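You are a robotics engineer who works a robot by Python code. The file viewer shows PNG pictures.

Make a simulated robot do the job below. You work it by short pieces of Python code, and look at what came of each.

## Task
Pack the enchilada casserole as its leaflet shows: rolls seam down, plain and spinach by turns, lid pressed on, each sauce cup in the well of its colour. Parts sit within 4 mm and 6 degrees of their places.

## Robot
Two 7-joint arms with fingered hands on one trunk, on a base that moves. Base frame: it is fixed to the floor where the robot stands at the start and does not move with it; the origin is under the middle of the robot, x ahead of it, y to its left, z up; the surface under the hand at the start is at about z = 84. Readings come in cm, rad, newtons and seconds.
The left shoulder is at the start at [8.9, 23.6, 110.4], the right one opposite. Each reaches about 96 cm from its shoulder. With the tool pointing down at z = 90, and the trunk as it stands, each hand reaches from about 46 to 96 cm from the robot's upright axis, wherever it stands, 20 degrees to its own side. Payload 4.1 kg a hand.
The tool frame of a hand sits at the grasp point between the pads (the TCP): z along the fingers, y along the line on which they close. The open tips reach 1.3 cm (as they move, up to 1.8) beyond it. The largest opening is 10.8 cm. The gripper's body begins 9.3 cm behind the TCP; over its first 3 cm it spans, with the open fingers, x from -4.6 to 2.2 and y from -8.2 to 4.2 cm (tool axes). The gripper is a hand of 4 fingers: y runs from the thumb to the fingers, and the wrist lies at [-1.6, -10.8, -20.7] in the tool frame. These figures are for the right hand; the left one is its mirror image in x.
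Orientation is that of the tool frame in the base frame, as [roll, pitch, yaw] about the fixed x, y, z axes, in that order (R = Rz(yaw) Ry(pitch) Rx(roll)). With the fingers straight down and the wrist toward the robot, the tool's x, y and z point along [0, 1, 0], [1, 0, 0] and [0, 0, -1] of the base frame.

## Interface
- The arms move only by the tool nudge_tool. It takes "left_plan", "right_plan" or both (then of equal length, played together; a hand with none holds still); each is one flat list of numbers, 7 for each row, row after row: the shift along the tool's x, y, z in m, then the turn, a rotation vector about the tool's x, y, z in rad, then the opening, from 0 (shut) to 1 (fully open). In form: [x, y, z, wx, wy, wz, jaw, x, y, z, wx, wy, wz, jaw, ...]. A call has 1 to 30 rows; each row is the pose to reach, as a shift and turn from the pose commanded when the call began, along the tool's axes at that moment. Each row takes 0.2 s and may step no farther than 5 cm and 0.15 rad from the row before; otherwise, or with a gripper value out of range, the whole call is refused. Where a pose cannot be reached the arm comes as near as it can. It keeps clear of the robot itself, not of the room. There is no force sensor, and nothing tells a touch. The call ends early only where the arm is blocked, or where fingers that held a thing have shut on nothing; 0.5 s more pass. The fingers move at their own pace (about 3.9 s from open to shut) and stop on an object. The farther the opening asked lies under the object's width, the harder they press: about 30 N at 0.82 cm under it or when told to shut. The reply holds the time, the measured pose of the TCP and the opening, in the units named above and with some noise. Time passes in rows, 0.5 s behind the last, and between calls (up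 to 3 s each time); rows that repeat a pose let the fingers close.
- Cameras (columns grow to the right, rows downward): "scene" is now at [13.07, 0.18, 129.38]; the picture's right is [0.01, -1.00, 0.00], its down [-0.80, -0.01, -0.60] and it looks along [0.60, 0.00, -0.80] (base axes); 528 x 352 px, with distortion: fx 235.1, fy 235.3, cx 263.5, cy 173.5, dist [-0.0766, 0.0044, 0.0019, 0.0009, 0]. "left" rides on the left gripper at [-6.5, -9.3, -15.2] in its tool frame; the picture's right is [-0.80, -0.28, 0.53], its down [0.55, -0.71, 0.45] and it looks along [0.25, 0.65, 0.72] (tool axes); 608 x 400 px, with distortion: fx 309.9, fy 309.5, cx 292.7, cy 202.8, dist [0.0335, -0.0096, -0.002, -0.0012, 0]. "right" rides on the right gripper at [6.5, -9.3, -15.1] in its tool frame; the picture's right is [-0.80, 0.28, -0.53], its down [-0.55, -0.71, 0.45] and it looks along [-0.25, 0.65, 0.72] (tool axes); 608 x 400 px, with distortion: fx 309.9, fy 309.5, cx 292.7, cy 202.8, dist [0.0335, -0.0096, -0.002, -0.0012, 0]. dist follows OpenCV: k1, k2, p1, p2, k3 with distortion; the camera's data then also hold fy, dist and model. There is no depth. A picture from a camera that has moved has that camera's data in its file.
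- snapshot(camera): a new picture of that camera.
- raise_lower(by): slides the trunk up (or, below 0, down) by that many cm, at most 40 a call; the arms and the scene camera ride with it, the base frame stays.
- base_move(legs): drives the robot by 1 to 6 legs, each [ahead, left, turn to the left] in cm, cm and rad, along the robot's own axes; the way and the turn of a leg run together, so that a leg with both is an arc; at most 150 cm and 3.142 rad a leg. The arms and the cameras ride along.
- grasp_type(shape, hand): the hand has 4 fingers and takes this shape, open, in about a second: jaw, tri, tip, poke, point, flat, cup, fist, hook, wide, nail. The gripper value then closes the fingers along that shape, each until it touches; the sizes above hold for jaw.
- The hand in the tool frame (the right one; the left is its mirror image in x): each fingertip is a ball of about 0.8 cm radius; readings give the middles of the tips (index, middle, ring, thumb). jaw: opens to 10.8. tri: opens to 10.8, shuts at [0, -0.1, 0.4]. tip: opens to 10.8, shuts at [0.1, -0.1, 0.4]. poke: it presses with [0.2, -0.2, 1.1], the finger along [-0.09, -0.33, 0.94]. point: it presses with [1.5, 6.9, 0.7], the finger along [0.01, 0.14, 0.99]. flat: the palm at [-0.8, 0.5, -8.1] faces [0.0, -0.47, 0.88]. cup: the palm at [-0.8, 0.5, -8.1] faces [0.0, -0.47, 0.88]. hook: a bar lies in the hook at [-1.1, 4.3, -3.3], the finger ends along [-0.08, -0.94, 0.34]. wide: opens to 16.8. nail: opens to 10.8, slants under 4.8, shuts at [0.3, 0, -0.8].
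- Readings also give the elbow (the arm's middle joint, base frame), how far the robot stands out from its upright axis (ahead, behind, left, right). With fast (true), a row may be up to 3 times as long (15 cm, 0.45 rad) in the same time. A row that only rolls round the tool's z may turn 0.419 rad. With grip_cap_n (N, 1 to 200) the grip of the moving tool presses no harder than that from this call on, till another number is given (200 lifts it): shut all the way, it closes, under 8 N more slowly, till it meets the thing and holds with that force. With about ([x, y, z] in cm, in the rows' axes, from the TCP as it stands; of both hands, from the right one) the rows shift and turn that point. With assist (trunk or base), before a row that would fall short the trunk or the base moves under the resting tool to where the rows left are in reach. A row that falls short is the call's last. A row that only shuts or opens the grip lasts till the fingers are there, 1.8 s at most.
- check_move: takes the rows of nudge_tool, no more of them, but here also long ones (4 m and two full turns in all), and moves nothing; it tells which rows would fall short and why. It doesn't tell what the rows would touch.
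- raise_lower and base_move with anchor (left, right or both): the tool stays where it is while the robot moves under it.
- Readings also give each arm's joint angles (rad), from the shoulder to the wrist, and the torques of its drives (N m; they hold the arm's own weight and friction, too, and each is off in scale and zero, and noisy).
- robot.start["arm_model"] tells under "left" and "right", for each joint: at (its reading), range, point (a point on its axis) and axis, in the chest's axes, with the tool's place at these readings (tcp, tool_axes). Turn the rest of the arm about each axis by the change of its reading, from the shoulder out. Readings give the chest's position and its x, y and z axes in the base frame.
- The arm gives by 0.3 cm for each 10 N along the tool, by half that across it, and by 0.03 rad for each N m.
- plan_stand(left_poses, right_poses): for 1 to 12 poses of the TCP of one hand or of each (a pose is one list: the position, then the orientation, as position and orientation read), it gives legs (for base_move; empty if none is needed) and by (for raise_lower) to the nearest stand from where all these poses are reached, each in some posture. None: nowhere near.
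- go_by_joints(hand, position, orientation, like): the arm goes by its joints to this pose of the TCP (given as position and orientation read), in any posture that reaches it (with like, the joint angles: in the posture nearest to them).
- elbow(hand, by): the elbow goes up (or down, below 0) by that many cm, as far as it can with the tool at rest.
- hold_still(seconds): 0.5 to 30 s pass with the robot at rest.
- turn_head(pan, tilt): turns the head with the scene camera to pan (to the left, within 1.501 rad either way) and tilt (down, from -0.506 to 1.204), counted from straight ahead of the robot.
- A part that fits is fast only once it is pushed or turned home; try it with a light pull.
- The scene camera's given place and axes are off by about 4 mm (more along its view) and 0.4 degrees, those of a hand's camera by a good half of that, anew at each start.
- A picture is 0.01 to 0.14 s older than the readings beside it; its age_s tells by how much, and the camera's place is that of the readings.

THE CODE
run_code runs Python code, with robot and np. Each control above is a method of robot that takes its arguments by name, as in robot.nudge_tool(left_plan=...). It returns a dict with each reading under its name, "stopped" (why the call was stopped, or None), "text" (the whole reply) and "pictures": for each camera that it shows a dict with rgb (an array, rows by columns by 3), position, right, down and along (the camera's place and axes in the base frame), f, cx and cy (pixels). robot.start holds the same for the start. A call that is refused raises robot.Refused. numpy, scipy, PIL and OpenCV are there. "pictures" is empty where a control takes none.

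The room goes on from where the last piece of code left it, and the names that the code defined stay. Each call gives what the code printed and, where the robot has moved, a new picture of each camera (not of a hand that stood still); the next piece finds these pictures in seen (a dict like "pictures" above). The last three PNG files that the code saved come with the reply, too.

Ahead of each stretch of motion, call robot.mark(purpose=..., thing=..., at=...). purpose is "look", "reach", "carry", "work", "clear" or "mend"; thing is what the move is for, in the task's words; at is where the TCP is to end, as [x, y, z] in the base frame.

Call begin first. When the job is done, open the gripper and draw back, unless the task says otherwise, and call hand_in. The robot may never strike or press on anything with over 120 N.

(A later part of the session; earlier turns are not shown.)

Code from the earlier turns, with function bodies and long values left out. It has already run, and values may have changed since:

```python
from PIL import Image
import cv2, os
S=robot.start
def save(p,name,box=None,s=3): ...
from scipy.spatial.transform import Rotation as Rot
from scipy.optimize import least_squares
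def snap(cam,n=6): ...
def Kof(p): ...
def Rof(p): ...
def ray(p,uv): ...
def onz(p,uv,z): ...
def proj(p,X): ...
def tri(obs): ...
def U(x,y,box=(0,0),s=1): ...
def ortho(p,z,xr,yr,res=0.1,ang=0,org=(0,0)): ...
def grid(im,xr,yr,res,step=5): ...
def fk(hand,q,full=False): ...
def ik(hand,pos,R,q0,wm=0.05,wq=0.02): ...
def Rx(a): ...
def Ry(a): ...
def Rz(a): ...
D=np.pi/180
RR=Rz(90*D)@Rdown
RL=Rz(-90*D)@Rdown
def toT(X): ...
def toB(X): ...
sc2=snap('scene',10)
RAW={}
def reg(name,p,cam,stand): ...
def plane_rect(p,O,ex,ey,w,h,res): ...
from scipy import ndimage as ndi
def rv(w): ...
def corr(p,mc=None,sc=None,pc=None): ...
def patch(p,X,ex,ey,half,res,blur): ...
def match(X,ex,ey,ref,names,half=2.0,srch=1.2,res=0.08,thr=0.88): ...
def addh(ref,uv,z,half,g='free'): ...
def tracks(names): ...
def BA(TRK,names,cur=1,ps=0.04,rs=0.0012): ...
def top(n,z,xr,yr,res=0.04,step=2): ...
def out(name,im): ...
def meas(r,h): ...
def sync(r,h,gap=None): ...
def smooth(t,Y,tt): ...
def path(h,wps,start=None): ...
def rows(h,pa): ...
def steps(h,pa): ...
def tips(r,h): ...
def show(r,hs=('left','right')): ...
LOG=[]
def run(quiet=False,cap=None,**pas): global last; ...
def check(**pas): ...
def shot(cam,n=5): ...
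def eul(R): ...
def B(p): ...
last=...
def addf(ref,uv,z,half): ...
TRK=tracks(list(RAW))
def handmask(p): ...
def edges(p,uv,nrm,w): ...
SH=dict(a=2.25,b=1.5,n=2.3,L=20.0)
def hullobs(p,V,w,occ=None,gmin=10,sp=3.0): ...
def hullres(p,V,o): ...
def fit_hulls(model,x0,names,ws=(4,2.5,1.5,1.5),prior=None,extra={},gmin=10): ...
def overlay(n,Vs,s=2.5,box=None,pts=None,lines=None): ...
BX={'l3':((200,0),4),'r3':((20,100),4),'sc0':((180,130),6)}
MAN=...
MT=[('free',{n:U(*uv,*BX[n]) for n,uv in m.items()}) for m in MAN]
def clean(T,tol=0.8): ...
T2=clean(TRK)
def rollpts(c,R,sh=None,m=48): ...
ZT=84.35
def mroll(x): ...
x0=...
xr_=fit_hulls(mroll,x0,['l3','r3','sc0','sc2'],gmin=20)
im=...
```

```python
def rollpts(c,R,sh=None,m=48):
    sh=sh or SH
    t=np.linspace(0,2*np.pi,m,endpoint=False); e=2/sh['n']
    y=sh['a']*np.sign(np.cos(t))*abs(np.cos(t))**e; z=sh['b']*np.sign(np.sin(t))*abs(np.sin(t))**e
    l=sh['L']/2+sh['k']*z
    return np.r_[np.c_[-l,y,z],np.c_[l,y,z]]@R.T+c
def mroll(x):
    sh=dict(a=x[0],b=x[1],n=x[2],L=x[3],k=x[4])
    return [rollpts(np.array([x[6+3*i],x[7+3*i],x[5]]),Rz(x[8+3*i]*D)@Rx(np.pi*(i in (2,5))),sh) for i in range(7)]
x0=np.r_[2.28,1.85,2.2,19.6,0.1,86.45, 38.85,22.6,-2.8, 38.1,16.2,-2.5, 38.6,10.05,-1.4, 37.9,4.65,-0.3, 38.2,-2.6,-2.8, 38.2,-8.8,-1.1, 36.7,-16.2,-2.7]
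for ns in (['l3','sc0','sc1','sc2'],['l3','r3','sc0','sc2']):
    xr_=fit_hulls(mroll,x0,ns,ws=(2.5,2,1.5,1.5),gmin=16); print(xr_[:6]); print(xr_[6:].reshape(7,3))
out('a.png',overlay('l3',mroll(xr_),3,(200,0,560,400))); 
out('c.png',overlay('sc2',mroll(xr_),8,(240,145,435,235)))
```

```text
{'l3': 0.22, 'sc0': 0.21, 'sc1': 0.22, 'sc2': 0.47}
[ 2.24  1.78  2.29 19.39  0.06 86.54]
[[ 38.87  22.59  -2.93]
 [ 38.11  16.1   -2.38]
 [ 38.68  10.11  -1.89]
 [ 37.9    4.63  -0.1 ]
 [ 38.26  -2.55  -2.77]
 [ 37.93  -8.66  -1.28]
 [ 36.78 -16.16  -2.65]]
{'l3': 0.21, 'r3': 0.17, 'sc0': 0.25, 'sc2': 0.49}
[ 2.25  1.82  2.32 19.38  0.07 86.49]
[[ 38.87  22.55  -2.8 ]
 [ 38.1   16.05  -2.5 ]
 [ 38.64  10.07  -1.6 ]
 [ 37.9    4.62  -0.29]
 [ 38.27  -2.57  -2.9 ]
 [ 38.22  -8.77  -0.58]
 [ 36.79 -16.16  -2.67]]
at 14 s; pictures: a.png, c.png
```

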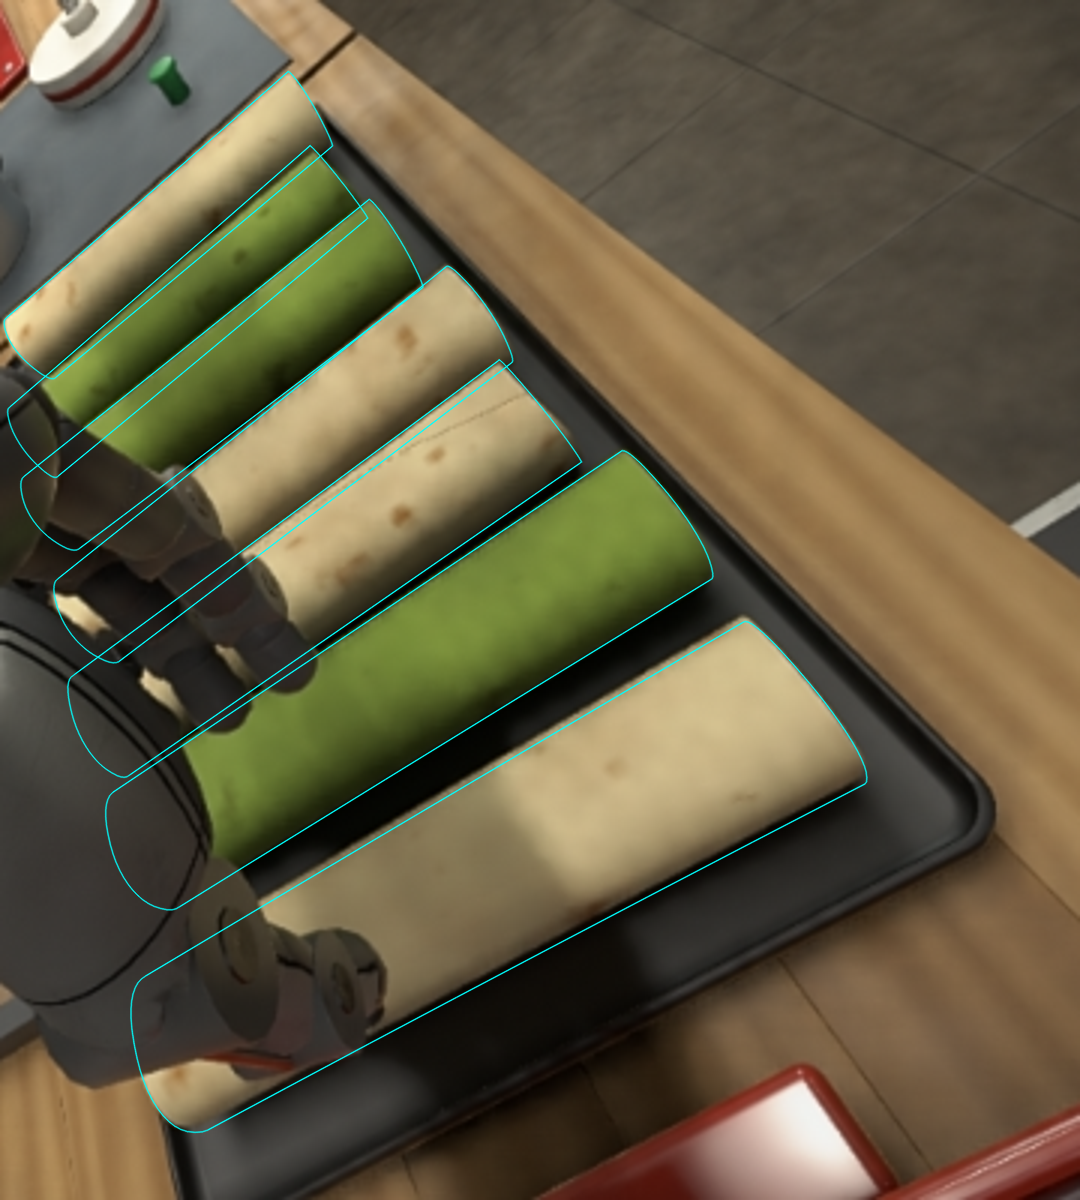

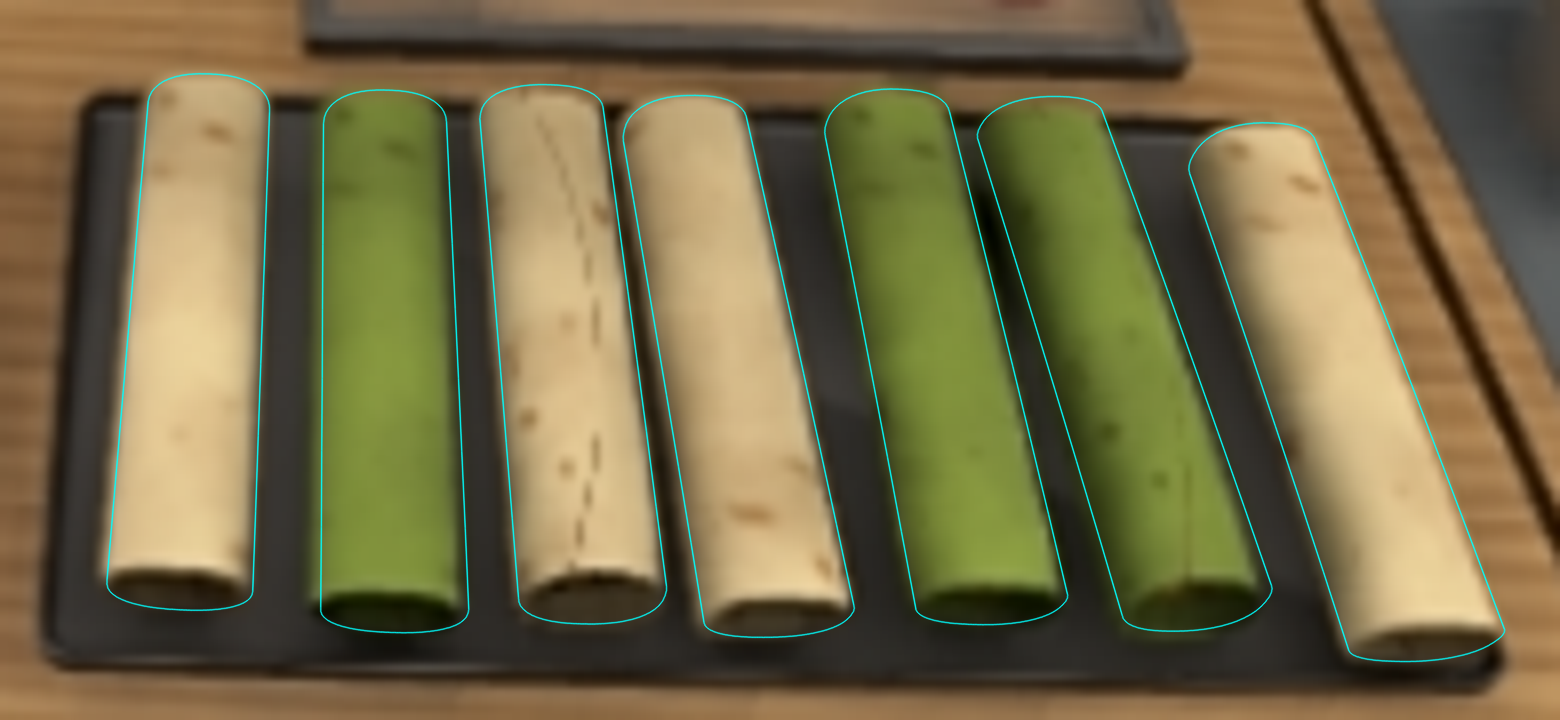

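```python
BX['sc2']=((240,145),8)
for i,uv in {0:(750,513),1:(568,467),2:(181,432),3:(1108,431),4:(528,417),5:(1237,150),6:(167,98),8:(601,211),9:(1161,481),10:(826,565),11:(924,149),12:(399,149)}.items(): MAN[i]['sc2']=uv
MT=[('free',{n:U(*uv,*BX[n]) for n,uv in m.items()}) for m in MAN]
X=BA(T2+MT,list(RAW),ps=0.08,rs=0.002)
xr_=fit_hulls(mroll,x0,['l3','r3','sc0','sc2'],ws=(2.5,2,1.5,1.5),gmin=16); print(xr_[:6]); ROLL=xr_[6:].reshape(7,3); print(ROLL)
SH=dict(zip(['a','b','n','L','k'],xr_[:5])); ZR=xr_[5]
assert abs(ROLL[0,1]-22.6)<0.3 and abs(ZR-86.5)<0.3
g=np.array([ROLL[0,0]-0.5,ROLL[0,1]+0.1,ZR+0.2]); Rg=Rz(ROLL[0,2]*D)@RL
run(left=path('left',[(g+[0,0,4],Rg,None,3),(g,None,None,5),(None,None,0,1)]),cap=10)
a=shot('scene');b=shot('left')
save(RAW[a],'a.png',(190,100,330,240),7); save(RAW[b],'b.png',s=2.5)
```

```text
scene [-0.13  0.09  0.1 ] [-0.13  0.1   0.33] +- [0.11 0.15 0.18] [0.1  0.11 0.1 ]
left [ 0.08 -0.17 -0.08] [0.08 0.   0.14] +- [0.12 0.12 0.15] [0.12 0.1  0.1 ]
right [-0.09  0.01 -0.08] [-0.23 -0.16  0.02] +- [0.11 0.11 0.15] [0.11 0.09 0.1 ]
{0: array([ 0.02, -0.09, -0.  ]), 1: array([0., 0., 0.])}
{'sc0': 0.07, 'sc1': 0.05, 'sc2': 0.07, 'l0': 0.05, 'l1': 0.04, 'l2': 0.05, 'r0': 0.07, 'r1': 0.08, 'r2': 0.05, 'r3': 0.09, 'sc3': 0.06, 'l3': 0.31, 'r4': 0.07}
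{'l3': 0.15, 'r3': 0.22, 'sc0': 0.25, 'sc2': 0.33}
[ 2.22  1.55  2.8  19.53  0.08 86.48]
[[ 38.93  22.46  -2.88]
 [ 38.18  16.15  -2.51]
 [ 38.67  10.14  -2.15]
 [ 37.99   4.62  -0.31]
 [ 38.35  -2.58  -2.9 ]
 [ 38.3   -8.78  -0.36]
 [ 36.83 -16.21  -2.74]]
t 16.7 stopped None chest [ -9.76  22.11 119.26]
left p [38.42 22.55 87.64] err [-0.   -0.01  0.96] rot err [-1.55 -0.44  0.3 ] gap 4.16 elbow [ 25.92  64.26 100.35]
   q [ 0.8   0.68 -0.91  2.18  1.24 -1.21 -0.2 ] tips [[-0.88, 2.62, 0.36], [1.04, 2.65, 0.29], [2.7, 2.51, 0.01], [0.16, -3.03, 0.26]]
shot sc4
shot l4
at 17 s; pictures: scene, left, a.png, b.png
```

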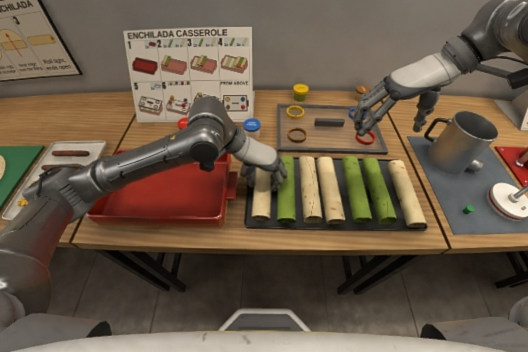

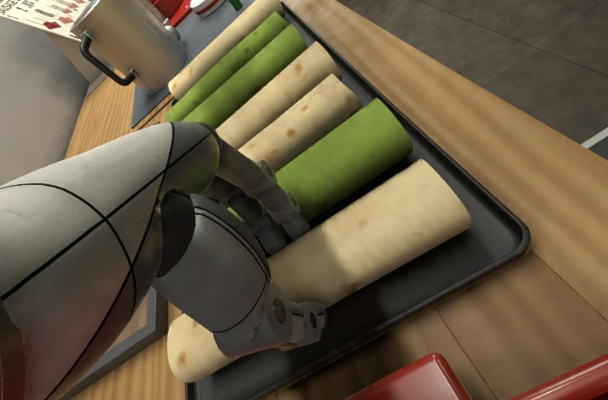

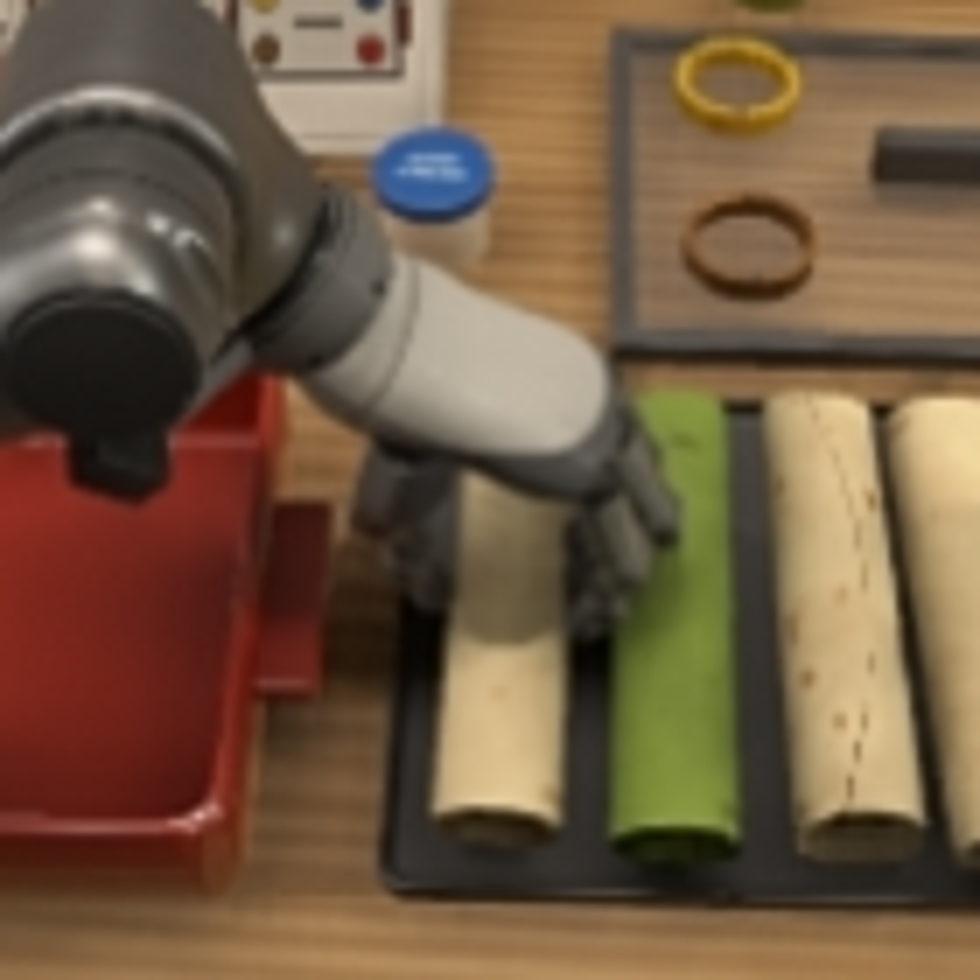

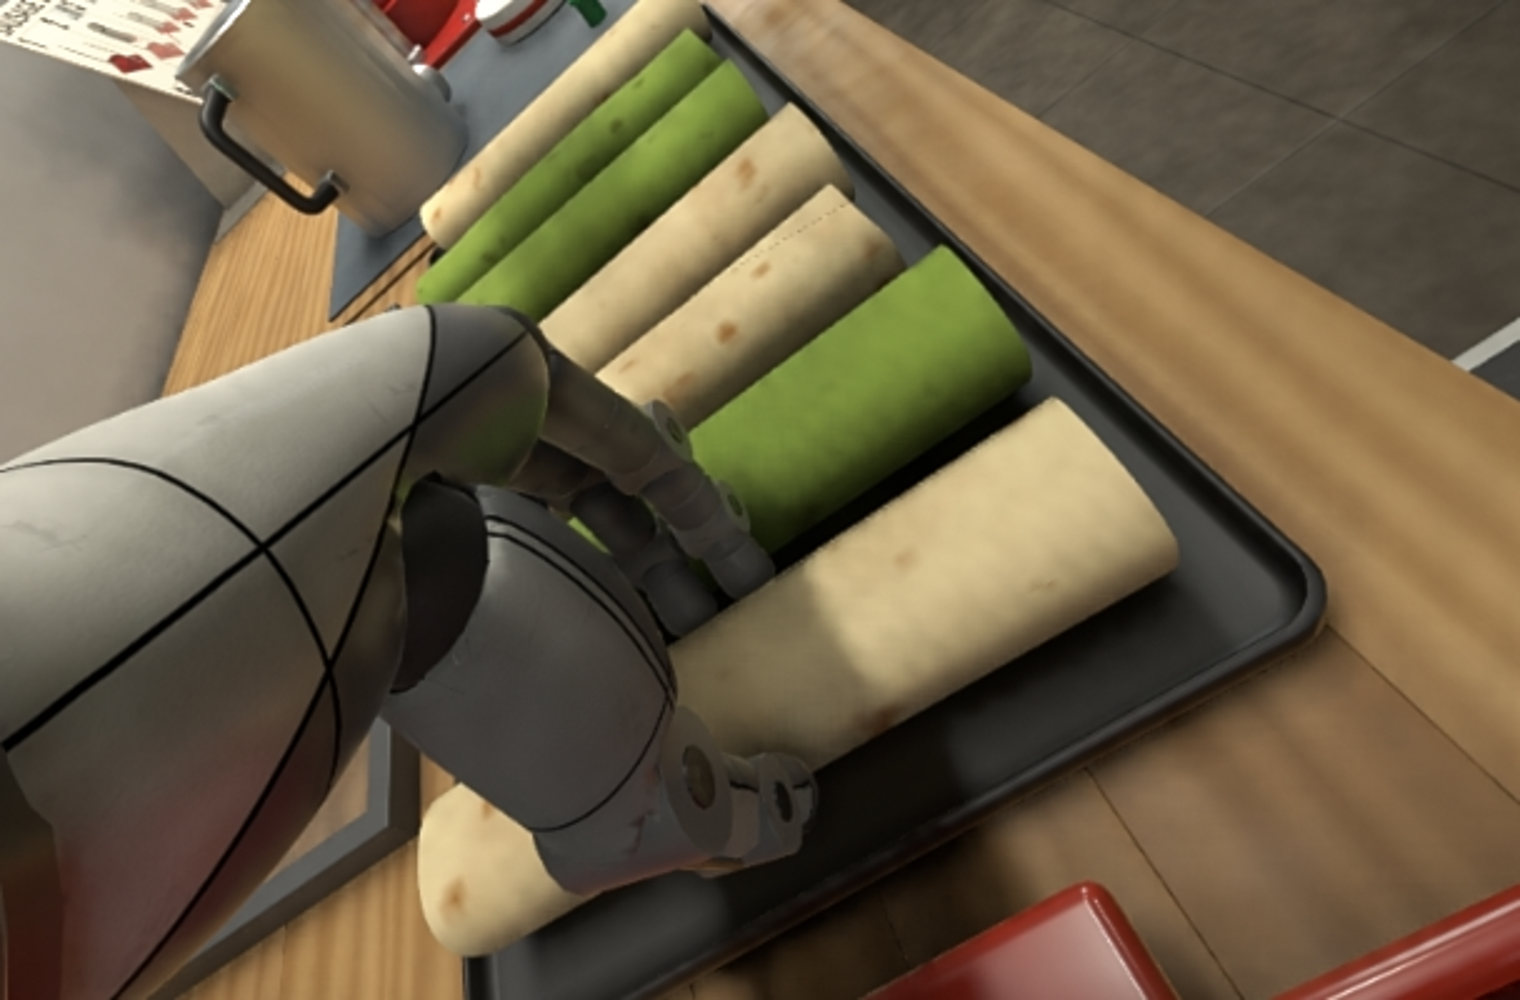

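```python
print(LOG[-2]['left_joint torques']); print(LOG[-1]['left_joint torques']); print(LOG[-1]['text'][:300])
def jac(h,q):
    p0,R0=fk(h,q); J=np.zeros((6,7))
    for i in range(7):
        d=np.array(q,float); d[i]+=1e-4; p,R=fk(h,d); J[:3,i]=(p-p0)/1e-4/100; J[3:,i]=Rot.from_matrix(R@R0.T).as_rotvec()/1e-4
    return J
def force(h,ra,rb):
    J=jac(h,rb[h+'_joint angles']); dt=np.array(rb[h+'_joint torques'])-np.array(ra[h+'_joint torques'])
    w=np.array([1,1,1,1.5,3,3,3]); return -np.linalg.lstsq(J[:3].T*w[:,None],dt*w,rcond=None)[0]
print(force('left',LOG[-2],LOG[-1]))
print(tips(last,'left'))
SH=dict(a=2.24,b=1.75,n=2.35,L=19.45,k=0.07)
def mr2(x): return [rollpts(np.array([x[4*i],x[4*i+1],x[4*i+3]]),Rz(x[4*i+2]*D)@Rx(np.pi*(i in (2,5)))) for i in range(5)]
x=fit_hulls(mr2,np.c_[ROLL[:5],[86.5]*5].ravel(),['l4'],gmin=16); print(x.reshape(-1,4))
print(fit_hulls(mr2,np.c_[ROLL[:5],[86.5]*5].ravel(),['l3'],gmin=16).reshape(-1,4))
out('a.png',overlay('l4',mr2(x),4,(150,0,520,400),pts=tips(last,'left')))
c=shot('right'); save(RAW[c],'b.png',(160,80,340,260),7)
```

```text
[16.86, 4.83, 9.0, 2.65, -0.64, 0.68, -0.18]
[8.71, 3.89, 0.16, 0.89, 0.25, -1.48, -0.21]
time_s: 16.7
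left_position: [43.82, 8.05, 87.64]
left_orientation: [3.115, -0.009, -0.394]
left_finger_gap: 4.16
left_shape: jaw
left_fingertips: [[-0.88, 2.62, 0.36], [1.04, 2.65, 0.29], [2.7, 2.51, 0.01], [0.16, -3.03, 0.26]]
left_joint angles: [0.801, 0.681, -0.911, 2.18, 1.243, -1.21, -0.202]
le
[ 3.32  1.55 19.11]
[[37.43 19.97 87.34]
 [39.35 19.85 87.43]
 [41.01 19.92 87.72]
 [38.72 25.56 87.3 ]]
{'l4': 0.07}
[[38.94 22.57 -2.93 86.59]
 [38.33 16.85 -1.87 87.05]
 [40.98 27.38 -1.75 97.18]
 [38.93 11.01 -0.68 89.77]
 [39.19  5.14 -3.18 89.66]]
{'l3': 0.07}
[[38.91 22.48 -2.89 86.53]
 [38.19 16.2  -2.66 86.6 ]
 [38.7  12.08 -0.82 84.75]
 [38.68  8.86 -0.44 89.71]
 [38.75  0.71 -3.14 88.45]]
shot r5
at 17 s; pictures: a.png, b.png
```

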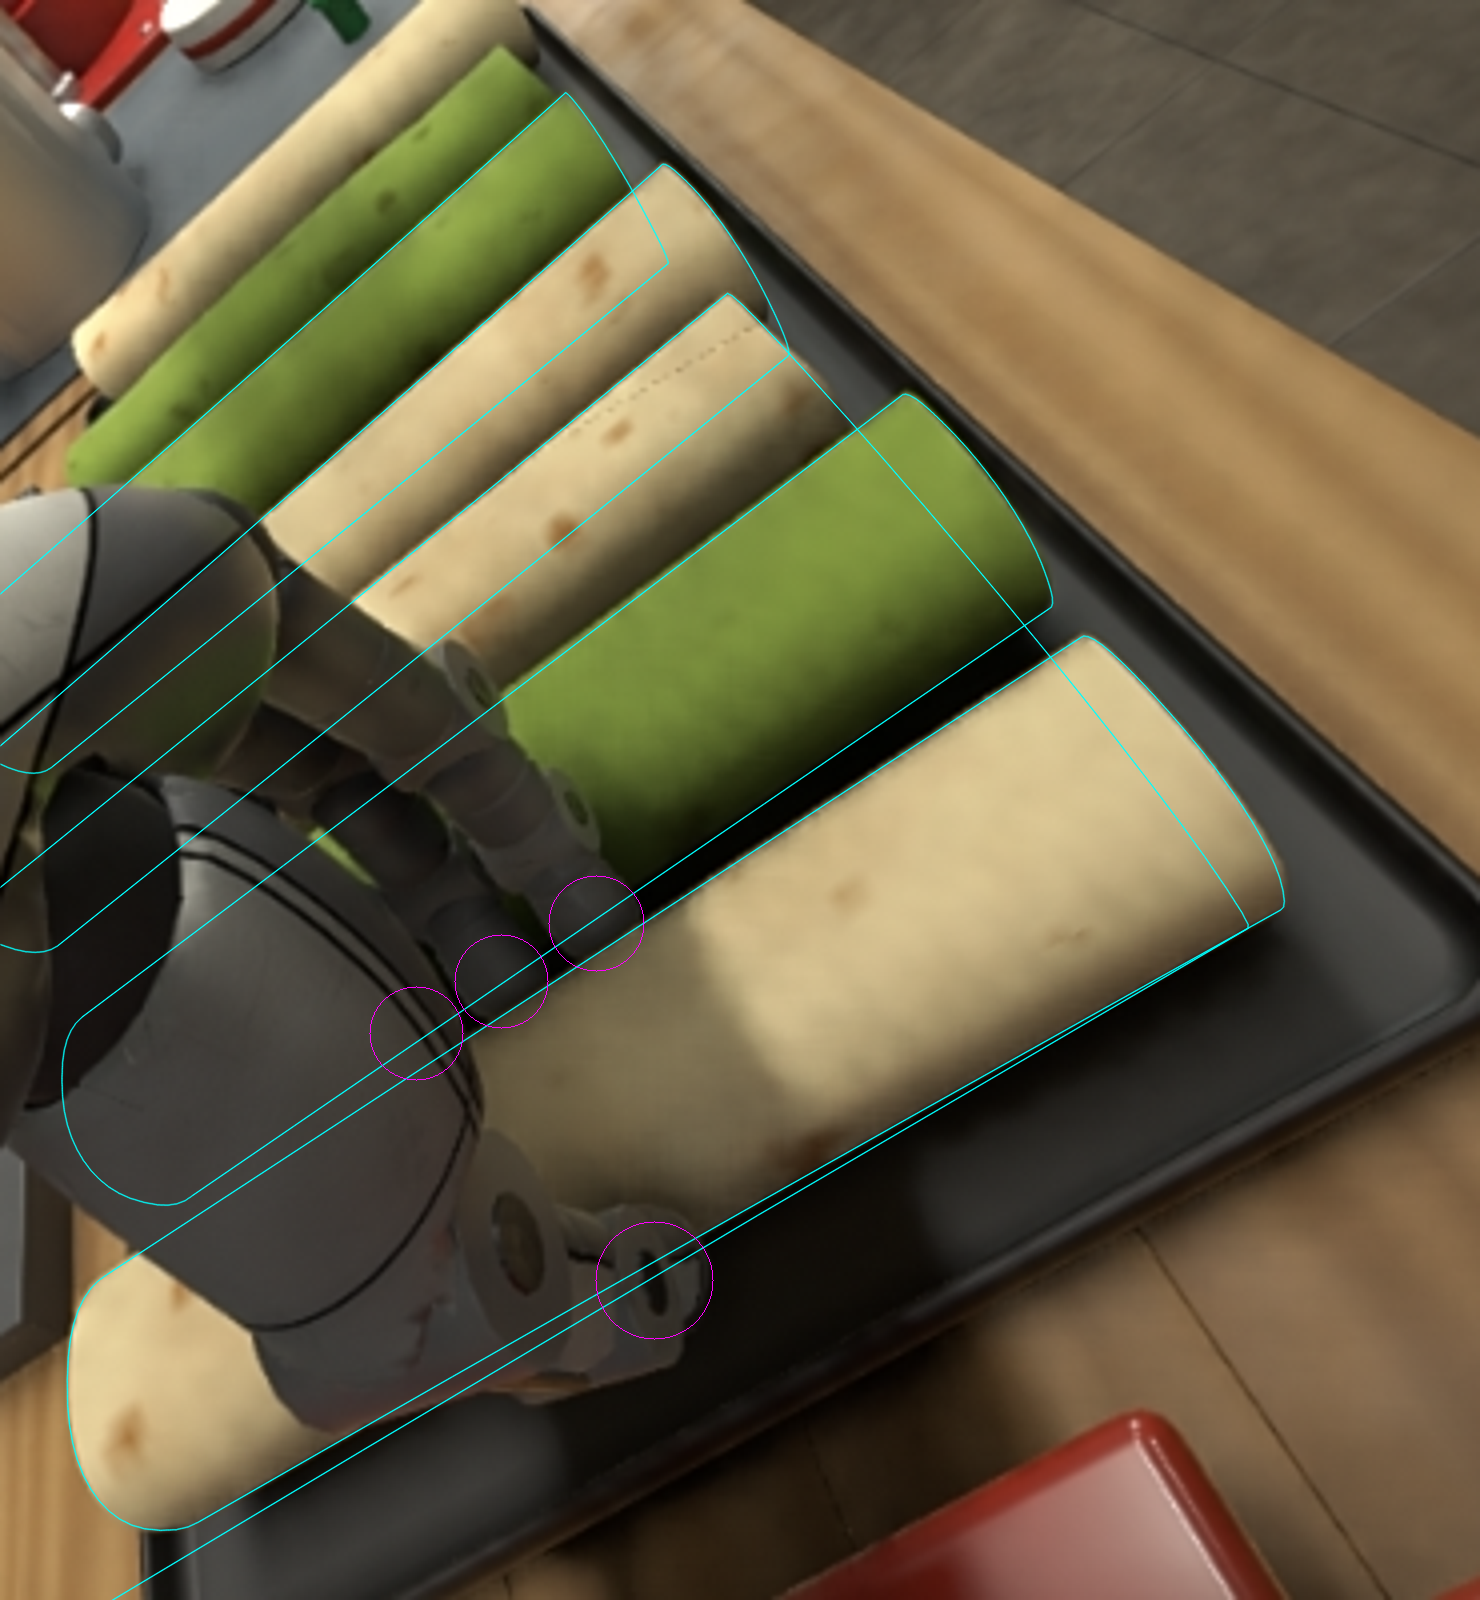

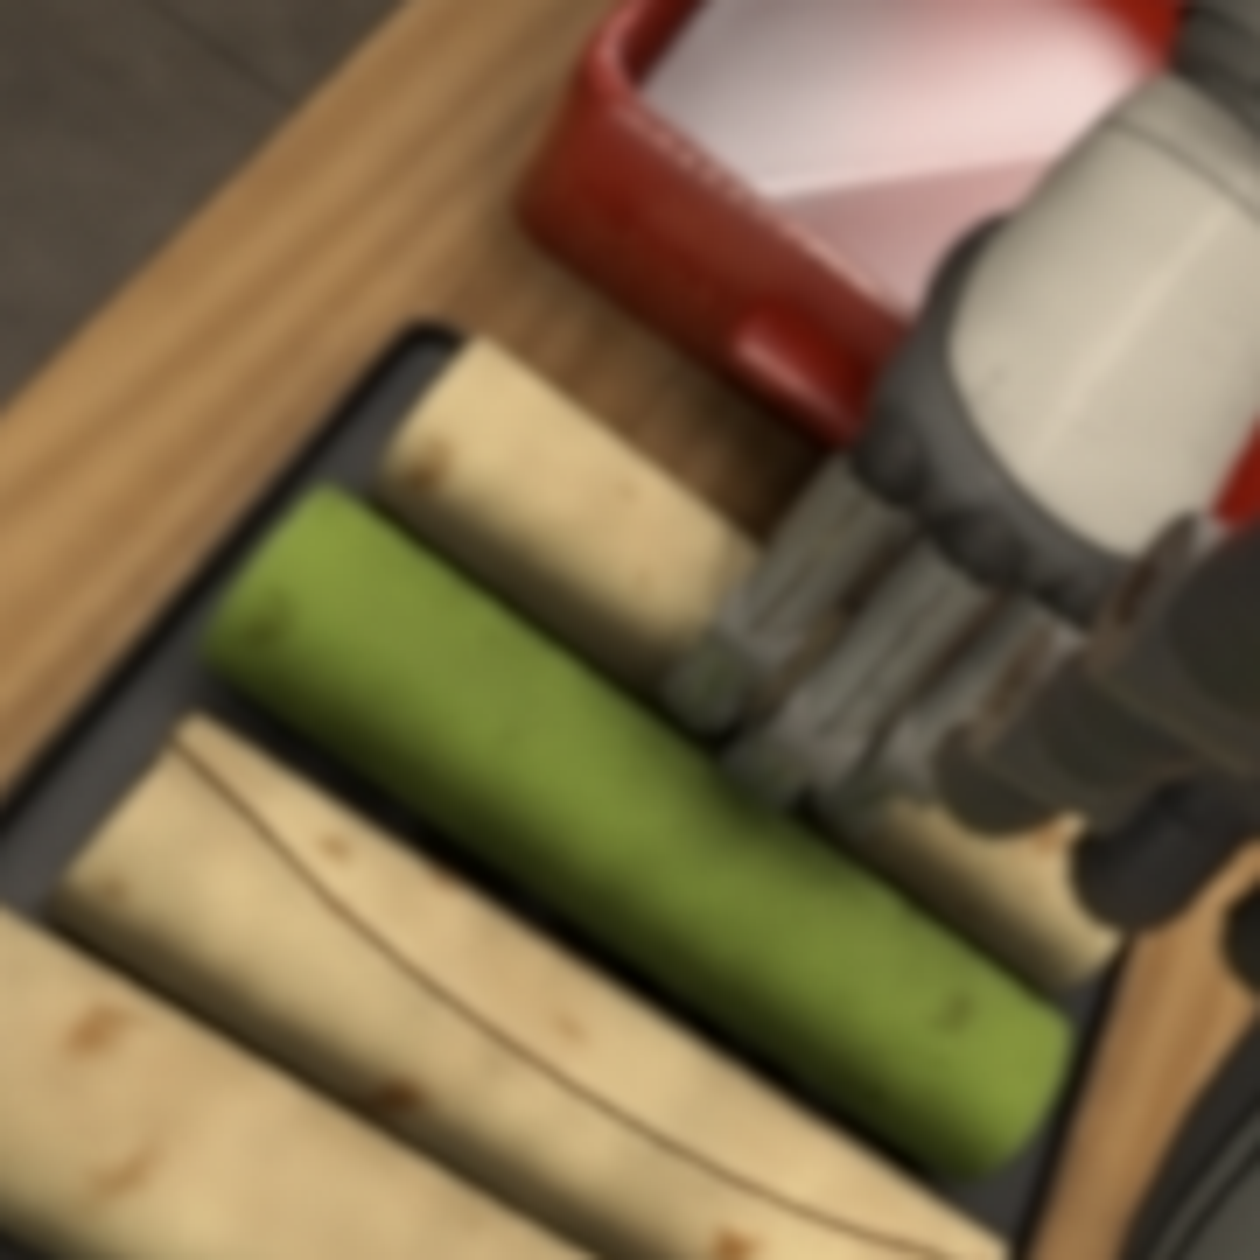

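```python
robot.mark(purpose='carry',thing='plain roll',at=B((38,61,87.7)))
run(left=path('left',[(g+[0,0.15,2.2],None,None,3),(g+[-0.2,2,8],RL,None,5)]))
b=shot('left');a=shot('scene');c=shot('right')
def held(h,names,x0,flip=False,ws=(6,4,2,1.5),prior=[.5,.5,.5,.1,.1,1.0]):
    p,R=meas(RAW[names[0]]['state'],h); Rn=R@(RL if h=='left' else RR).T
    m=lambda x:[rollpts(p+Rn@x[:3],Rn@Rz(x[3]*D)@Ry(x[4]*D)@Rx(x[5]*D+np.pi*flip))]
    x=fit_hulls(m,np.array(x0,float),names,ws=ws,prior=np.array(prior),gmin=12); return x,m(x)
x,V=held('left',[b,a,c],[0.5,0,-1.05,0,0,0]); print(x)
out('a.png',overlay(b,V,3,(150,0,520,400),pts=tips(last,'left'))); out('b.png',overlay(a,V,7,(180,90,330,240),pts=tips(last,'left')))
```

```text
t 18.1 stopped stopped in row 6 (left hand): the held thing left the tool; the commanded pose is now the measured one chest [ -9.57  22.07 119.15]
left p [38.4  23.46 91.61] err [ 0.17 -1.1  -3.07] rot err [ 0.26 -0.06 -2.23] gap 2.37 elbow [ 27.45  64.7  102.92]
   q [ 0.87  0.71 -0.87  2.23  1.32 -1.27 -0.13] tips [[-0.83, 1.8, 0.5], [1.05, 2.22, 0.39], [2.66, 1.92, -0.04], [0.06, -2.04, 0.3]]
time_s: 18.1
left_position: [44.11, 8.91, 91.61]
left_orientation: [-3.137, -0.001, -0.388]
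left_finger_gap: 2.37
left_shape: jaw
left_fingertips: [[-0.83, 1.8, 0.5], [1.05, 2.22, 0.39], [2.66, 1.92, -0.04], [0.06, -2.04, 0.3]]
left_joint angles: [0.867, 0.712, -0.869, 2.225, 1.318, -1.271, -0.133]
left_joint torques: [17.4, 3.6, 8.28, 3.28, -0.67, 0.54, -0.16]
left_elbow: [47.92, 51.41, 102.92]
right_position: [34.67, -15.97, 108.03]
right_orientation: [3.137, -0.004, 2.789]
right_finger_gap: 10.79
right_shape: jaw
right_fingertips: [[0.82, 6.1, 0.38], [-0.99, 6.12, 0.36], [-2.83, 6.21, 0.02]
Traceback (most recent call last):
  File "code20", line 3, in <module>
    run(left=path('left',[(g+[0,0.15,2.2],None,None,3),(g+[-0.2,2,8],RL,None,5)]))
    ~~~^^^^^^^^^^^^^^^^^^^^^^^^^^^^^^^^^^^^^^^^^^^^^^^^^^^^^^^^^^^^^^^^^^^^^^^^^^^
  File "code10", line 45, in run
    if r['stopped']: print(r['text'][:600]); raise RuntimeError('stopped')
                                             ^^^^^^^^^^^^^^^^^^^^^^^^^^^^^
RuntimeError: stopped
at 19 s; pictures: scene, left
```

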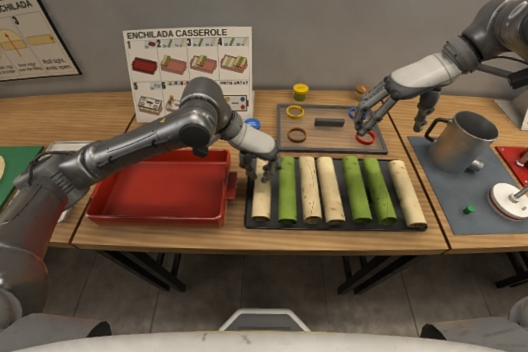

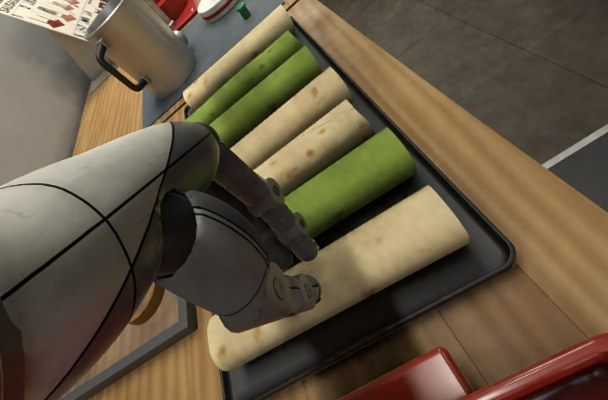

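```python
b=shot('left');a=shot('scene');c=shot('right')
print(last['text'])
def fitrolls(init,names,z=86.5,ups=(),ws=(5,3,2,1.5),extra={},gmin=16):
    init=np.array(init,float)
    m=lambda x:[rollpts(np.array([x[3*i],x[3*i+1],z]),Rz(x[3*i+2]*D)@Rx(np.pi*(i in ups))) for i in range(len(init))]
    x=fit_hulls(m,init.ravel(),names,ws=ws,gmin=gmin,extra=extra); return x.reshape(-1,3),m(x)
for ns in ([b],[c],[b,c]):
    x,V=fitrolls(ROLL[:4],ns,ups=(2,)); print(x)
out('a.png',overlay(b,V,4,(150,0,520,400))); out('b.png',overlay(c,V,7,(160,80,340,260)))
save(RAW[a],'c.png',(190,100,330,240),7)
```

```text
shot l5
shot sc5
shot r6
time_s: 18.1
left_position: [44.11, 8.91, 91.61]
left_orientation: [-3.137, -0.001, -0.388]
left_finger_gap: 2.37
left_shape: jaw
left_fingertips: [[-0.83, 1.8, 0.5], [1.05, 2.22, 0.39], [2.66, 1.92, -0.04], [0.06, -2.04, 0.3]]
left_joint angles: [0.867, 0.712, -0.869, 2.225, 1.318, -1.271, -0.133]
left_joint torques: [17.4, 3.6, 8.28, 3.28, -0.67, 0.54, -0.16]
left_elbow: [47.92, 51.41, 102.92]
right_position: [34.67, -15.97, 108.03]
right_orientation: [3.137, -0.004, 2.789]
right_finger_gap: 10.79
right_shape: jaw
right_fingertips: [[0.82, 6.1, 0.38], [-0.99, 6.12, 0.36], [-2.83, 6.21, 0.02], [-0.71, -6.07, 0.19]]
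right_joint angles: [0.791, 1.312, -0.318, 2.215, 2.061, -1.407, -0.482]
right_joint torques: [15.48, 10.39, 9.56, -0.31, -0.5, 0.76, 0.04]
right_elbow: [2.07, -39.03, 116.83]
left joints allow a turn about the tool's z of: [3.316, -1.571]
trunk travel left (down, up): [-69.8, 24.2]
robot x, y, heading: [-1.94, 24.26, -0.351]
stands out: [54.5, 28.9, 50.3, 66.1]
chest position: [-1.45, 24.01, 119.15]
chest axes: [[0.9396, -0.3423, -0.0036], [0.3423, 0.9396, 0.0009], [0.0031, -0.0021, 1.0]]
head pan, tilt: [0.009, 0.918]
stopped in row 6 (left hand): the held thing left the tool; the commanded pose is now the measured one
{'l5': 0.1}
[[38.85 22.6  -2.85]
 [38.16 16.07 -2.86]
 [38.76 10.39 -1.49]
 [37.98  4.7  -0.62]]
{'r6': 0.13}
[[38.64 22.13 -3.29]
 [37.94 15.82 -2.82]
 [38.56  9.81 -1.32]
 [37.86  4.41 -0.17]]
{'l5': 0.16, 'r6': 0.26}
[[38.85 22.6  -2.85]
 [38.16 16.03 -3.25]
 [38.58 10.16 -3.69]
 [37.87  4.41 -0.17]]
at 19 s; pictures: a.png, b.png, c.png
```

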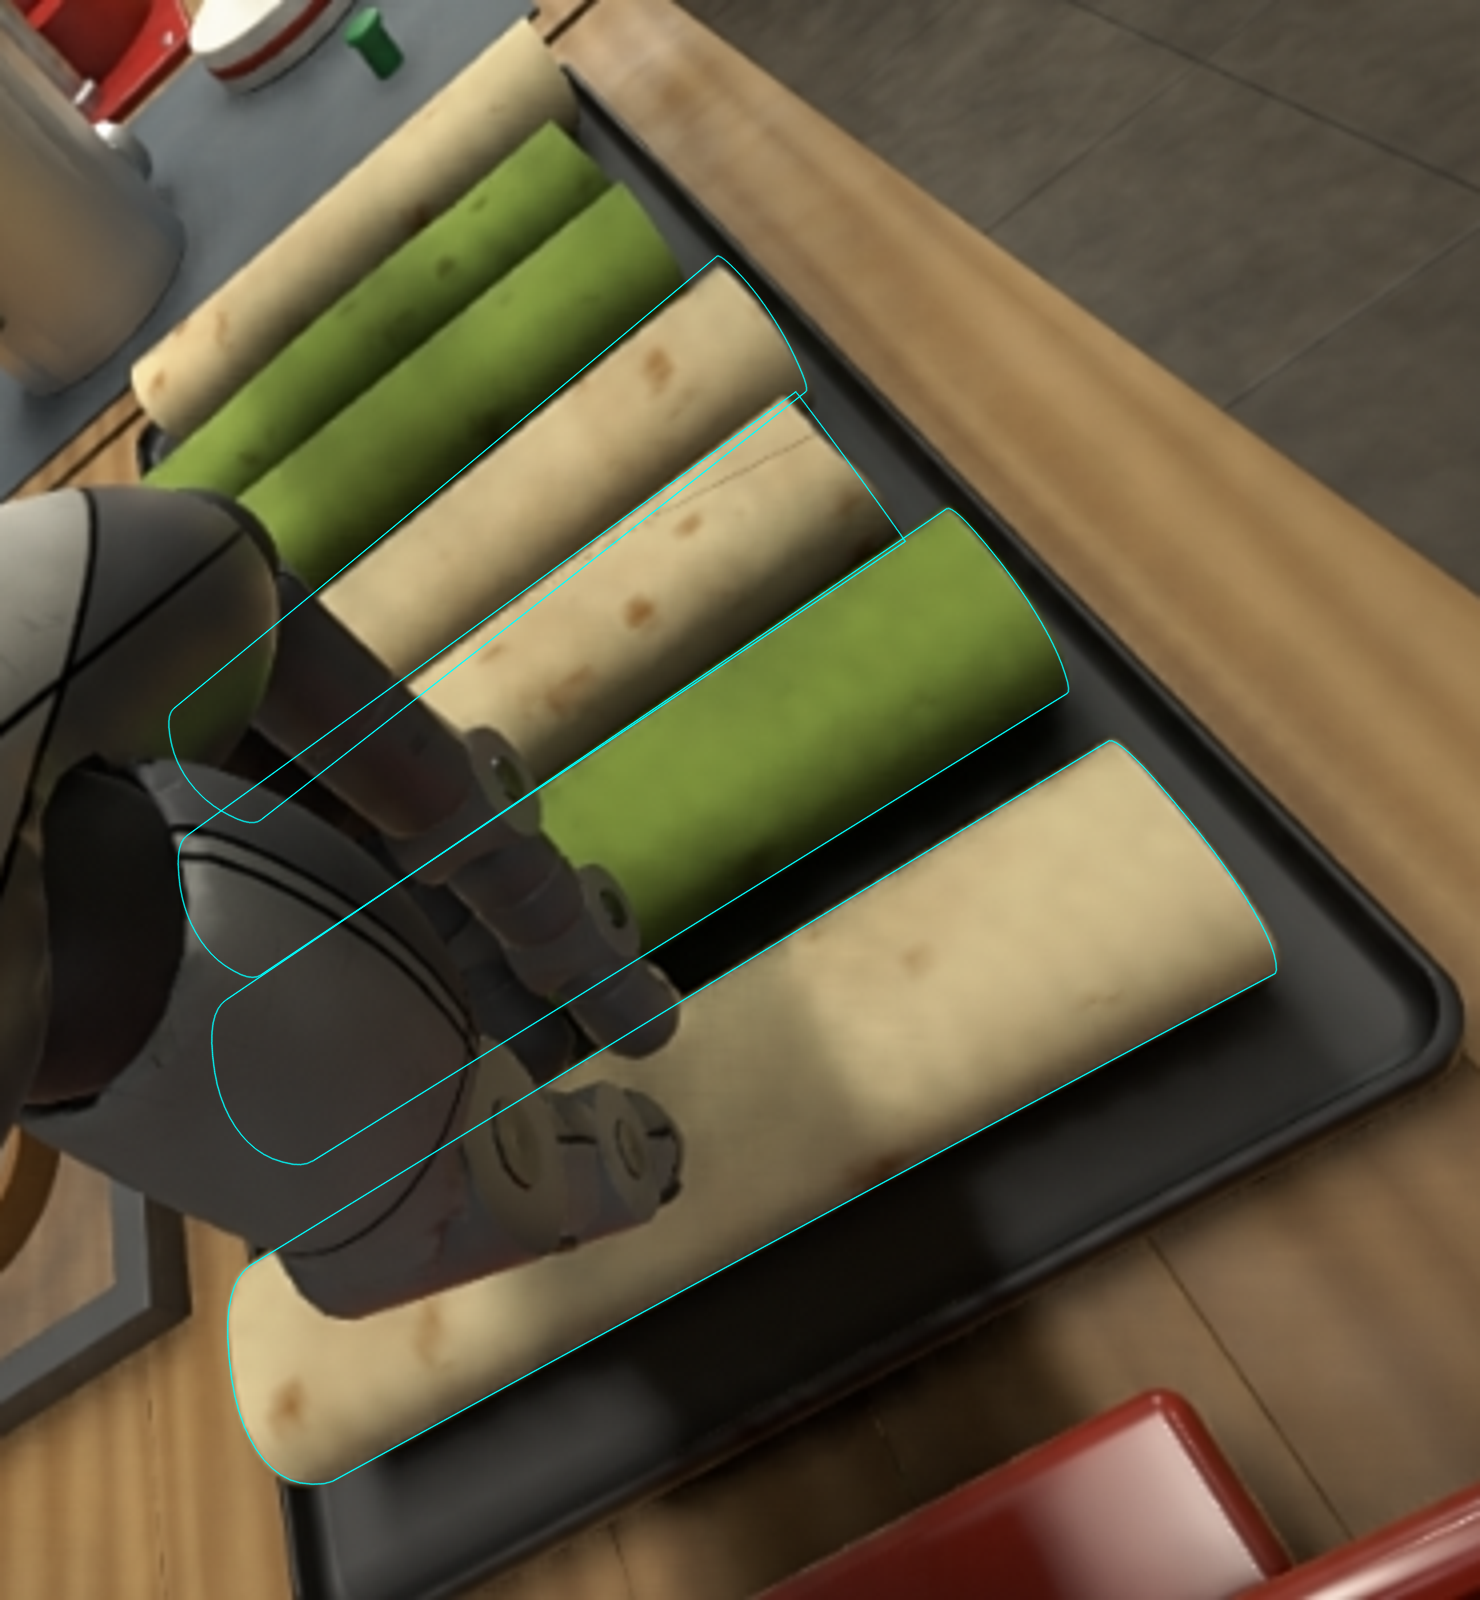

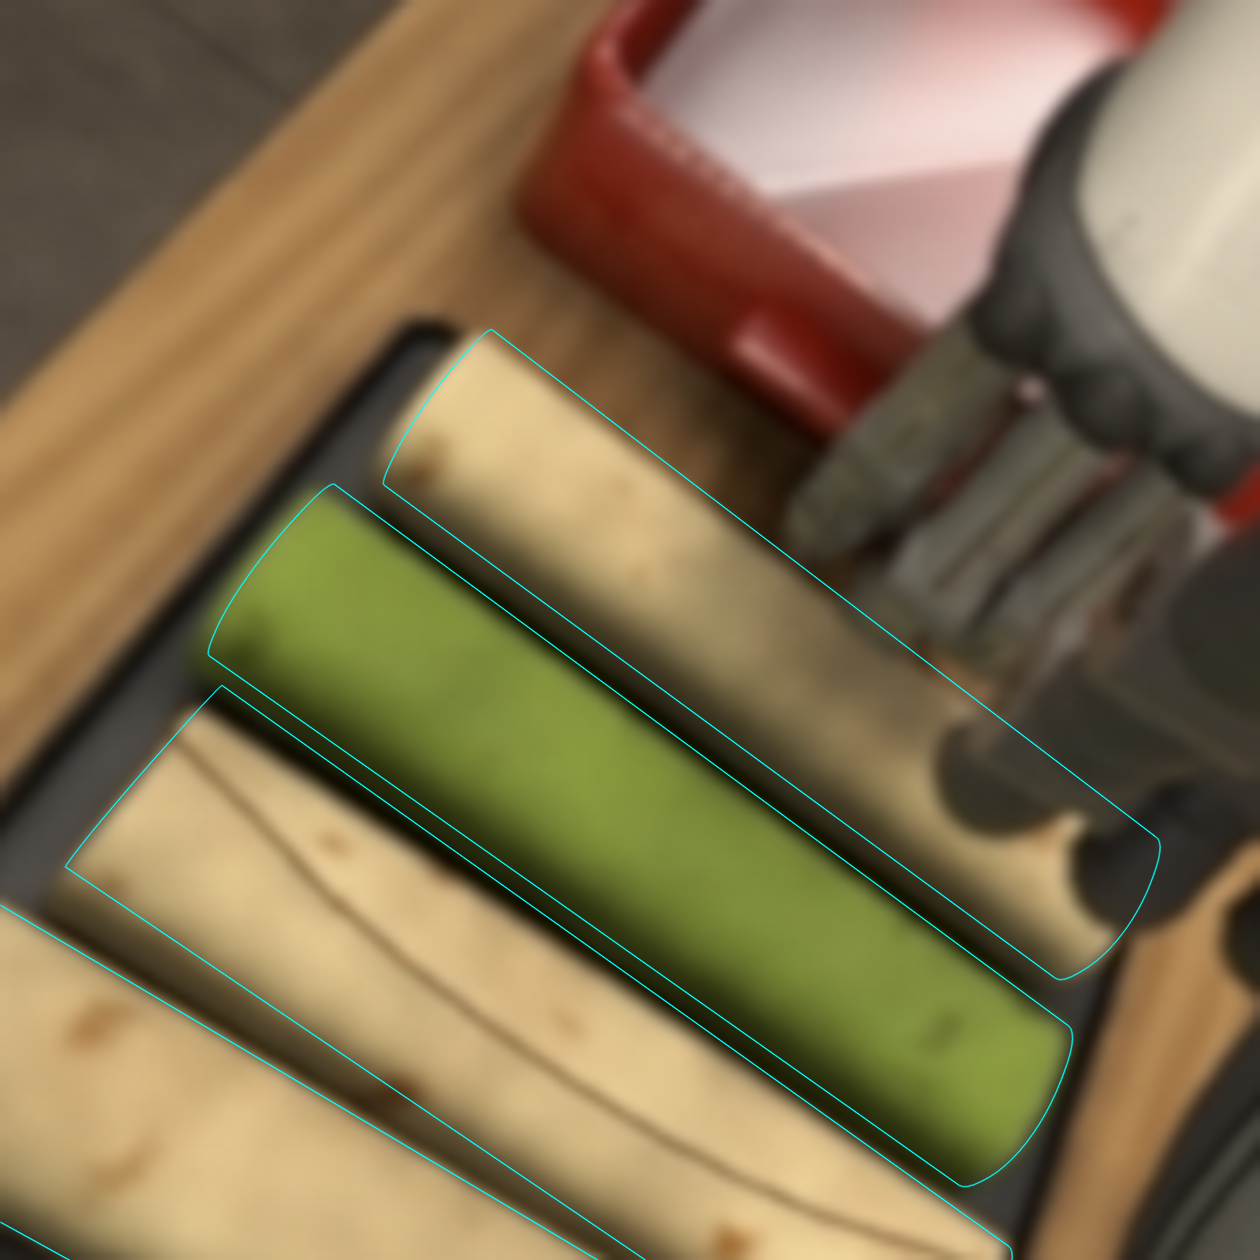

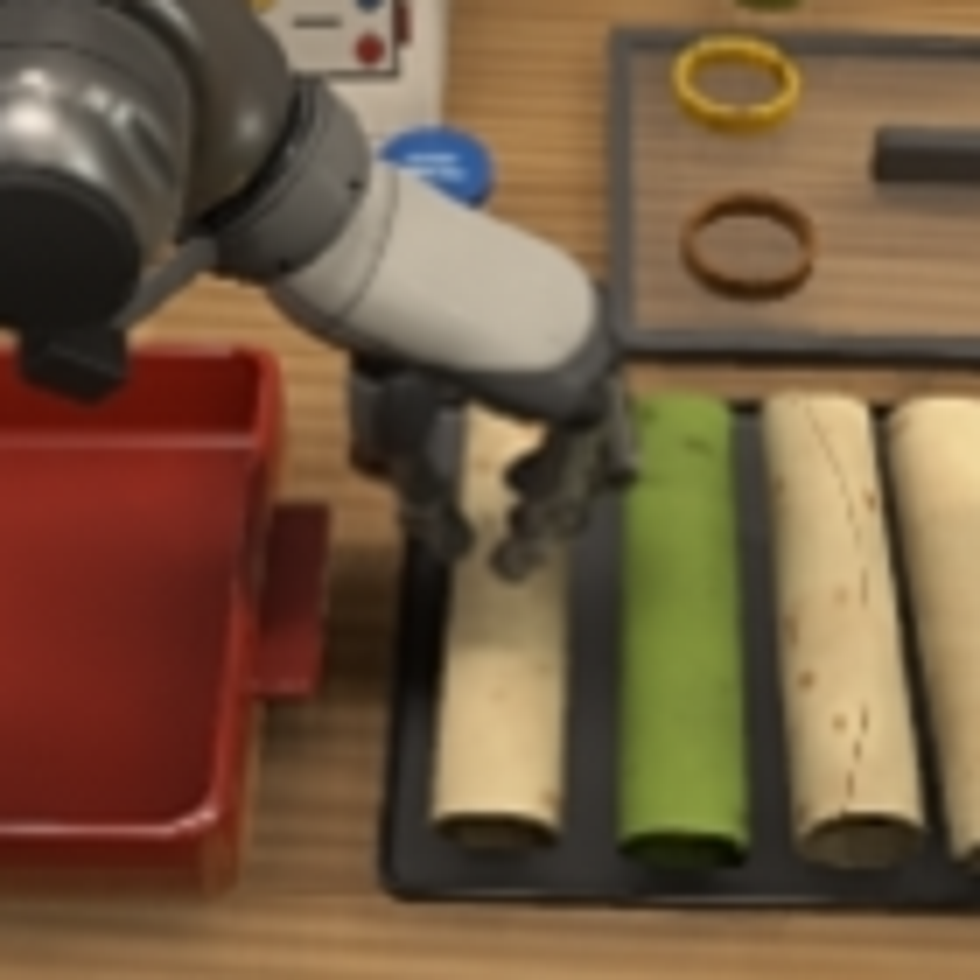

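```python
sync(last,'left',0.5)
def rel(p,R,d): return np.array(p,float)+R@np.array(d,float)
Ry_=Rz(-2.85*D); Rg=Ry_@RL; c0=np.array([38.85,22.6,86.5])
robot.mark(purpose='mend',thing='plain roll',at=B(rel(c0,Ry_,[-.5,.9,.05])))
run(left=path('left',[(rel(c0,Ry_,[-.5,.35,4.0]),Rg,5.4,1),(None,None,5.4,8)]))
print(tips(last,'left'))
```

```text
t 20.6 stopped None chest [ -9.56  22.06 119.15]
left p [38.36 22.94 90.4 ] err [-0.01 -0.03 -0.1 ] rot err [-0.2   0.18  0.16] gap 5.17 elbow [ 27.3   64.87 102.25]
   q [ 0.85  0.7  -0.89  2.21  1.3  -1.25 -0.15] tips [[-0.87, 3.38, 0.49], [0.98, 3.41, 0.33], [2.78, 3.5, -0.1], [0.31, -3.47, 0.23]]
[[37.33 19.61 89.92]
 [39.17 19.49 90.08]
 [40.97 19.32 90.5 ]
 [38.83 26.39 90.16]]
at 21 s; pictures: scene, left
```

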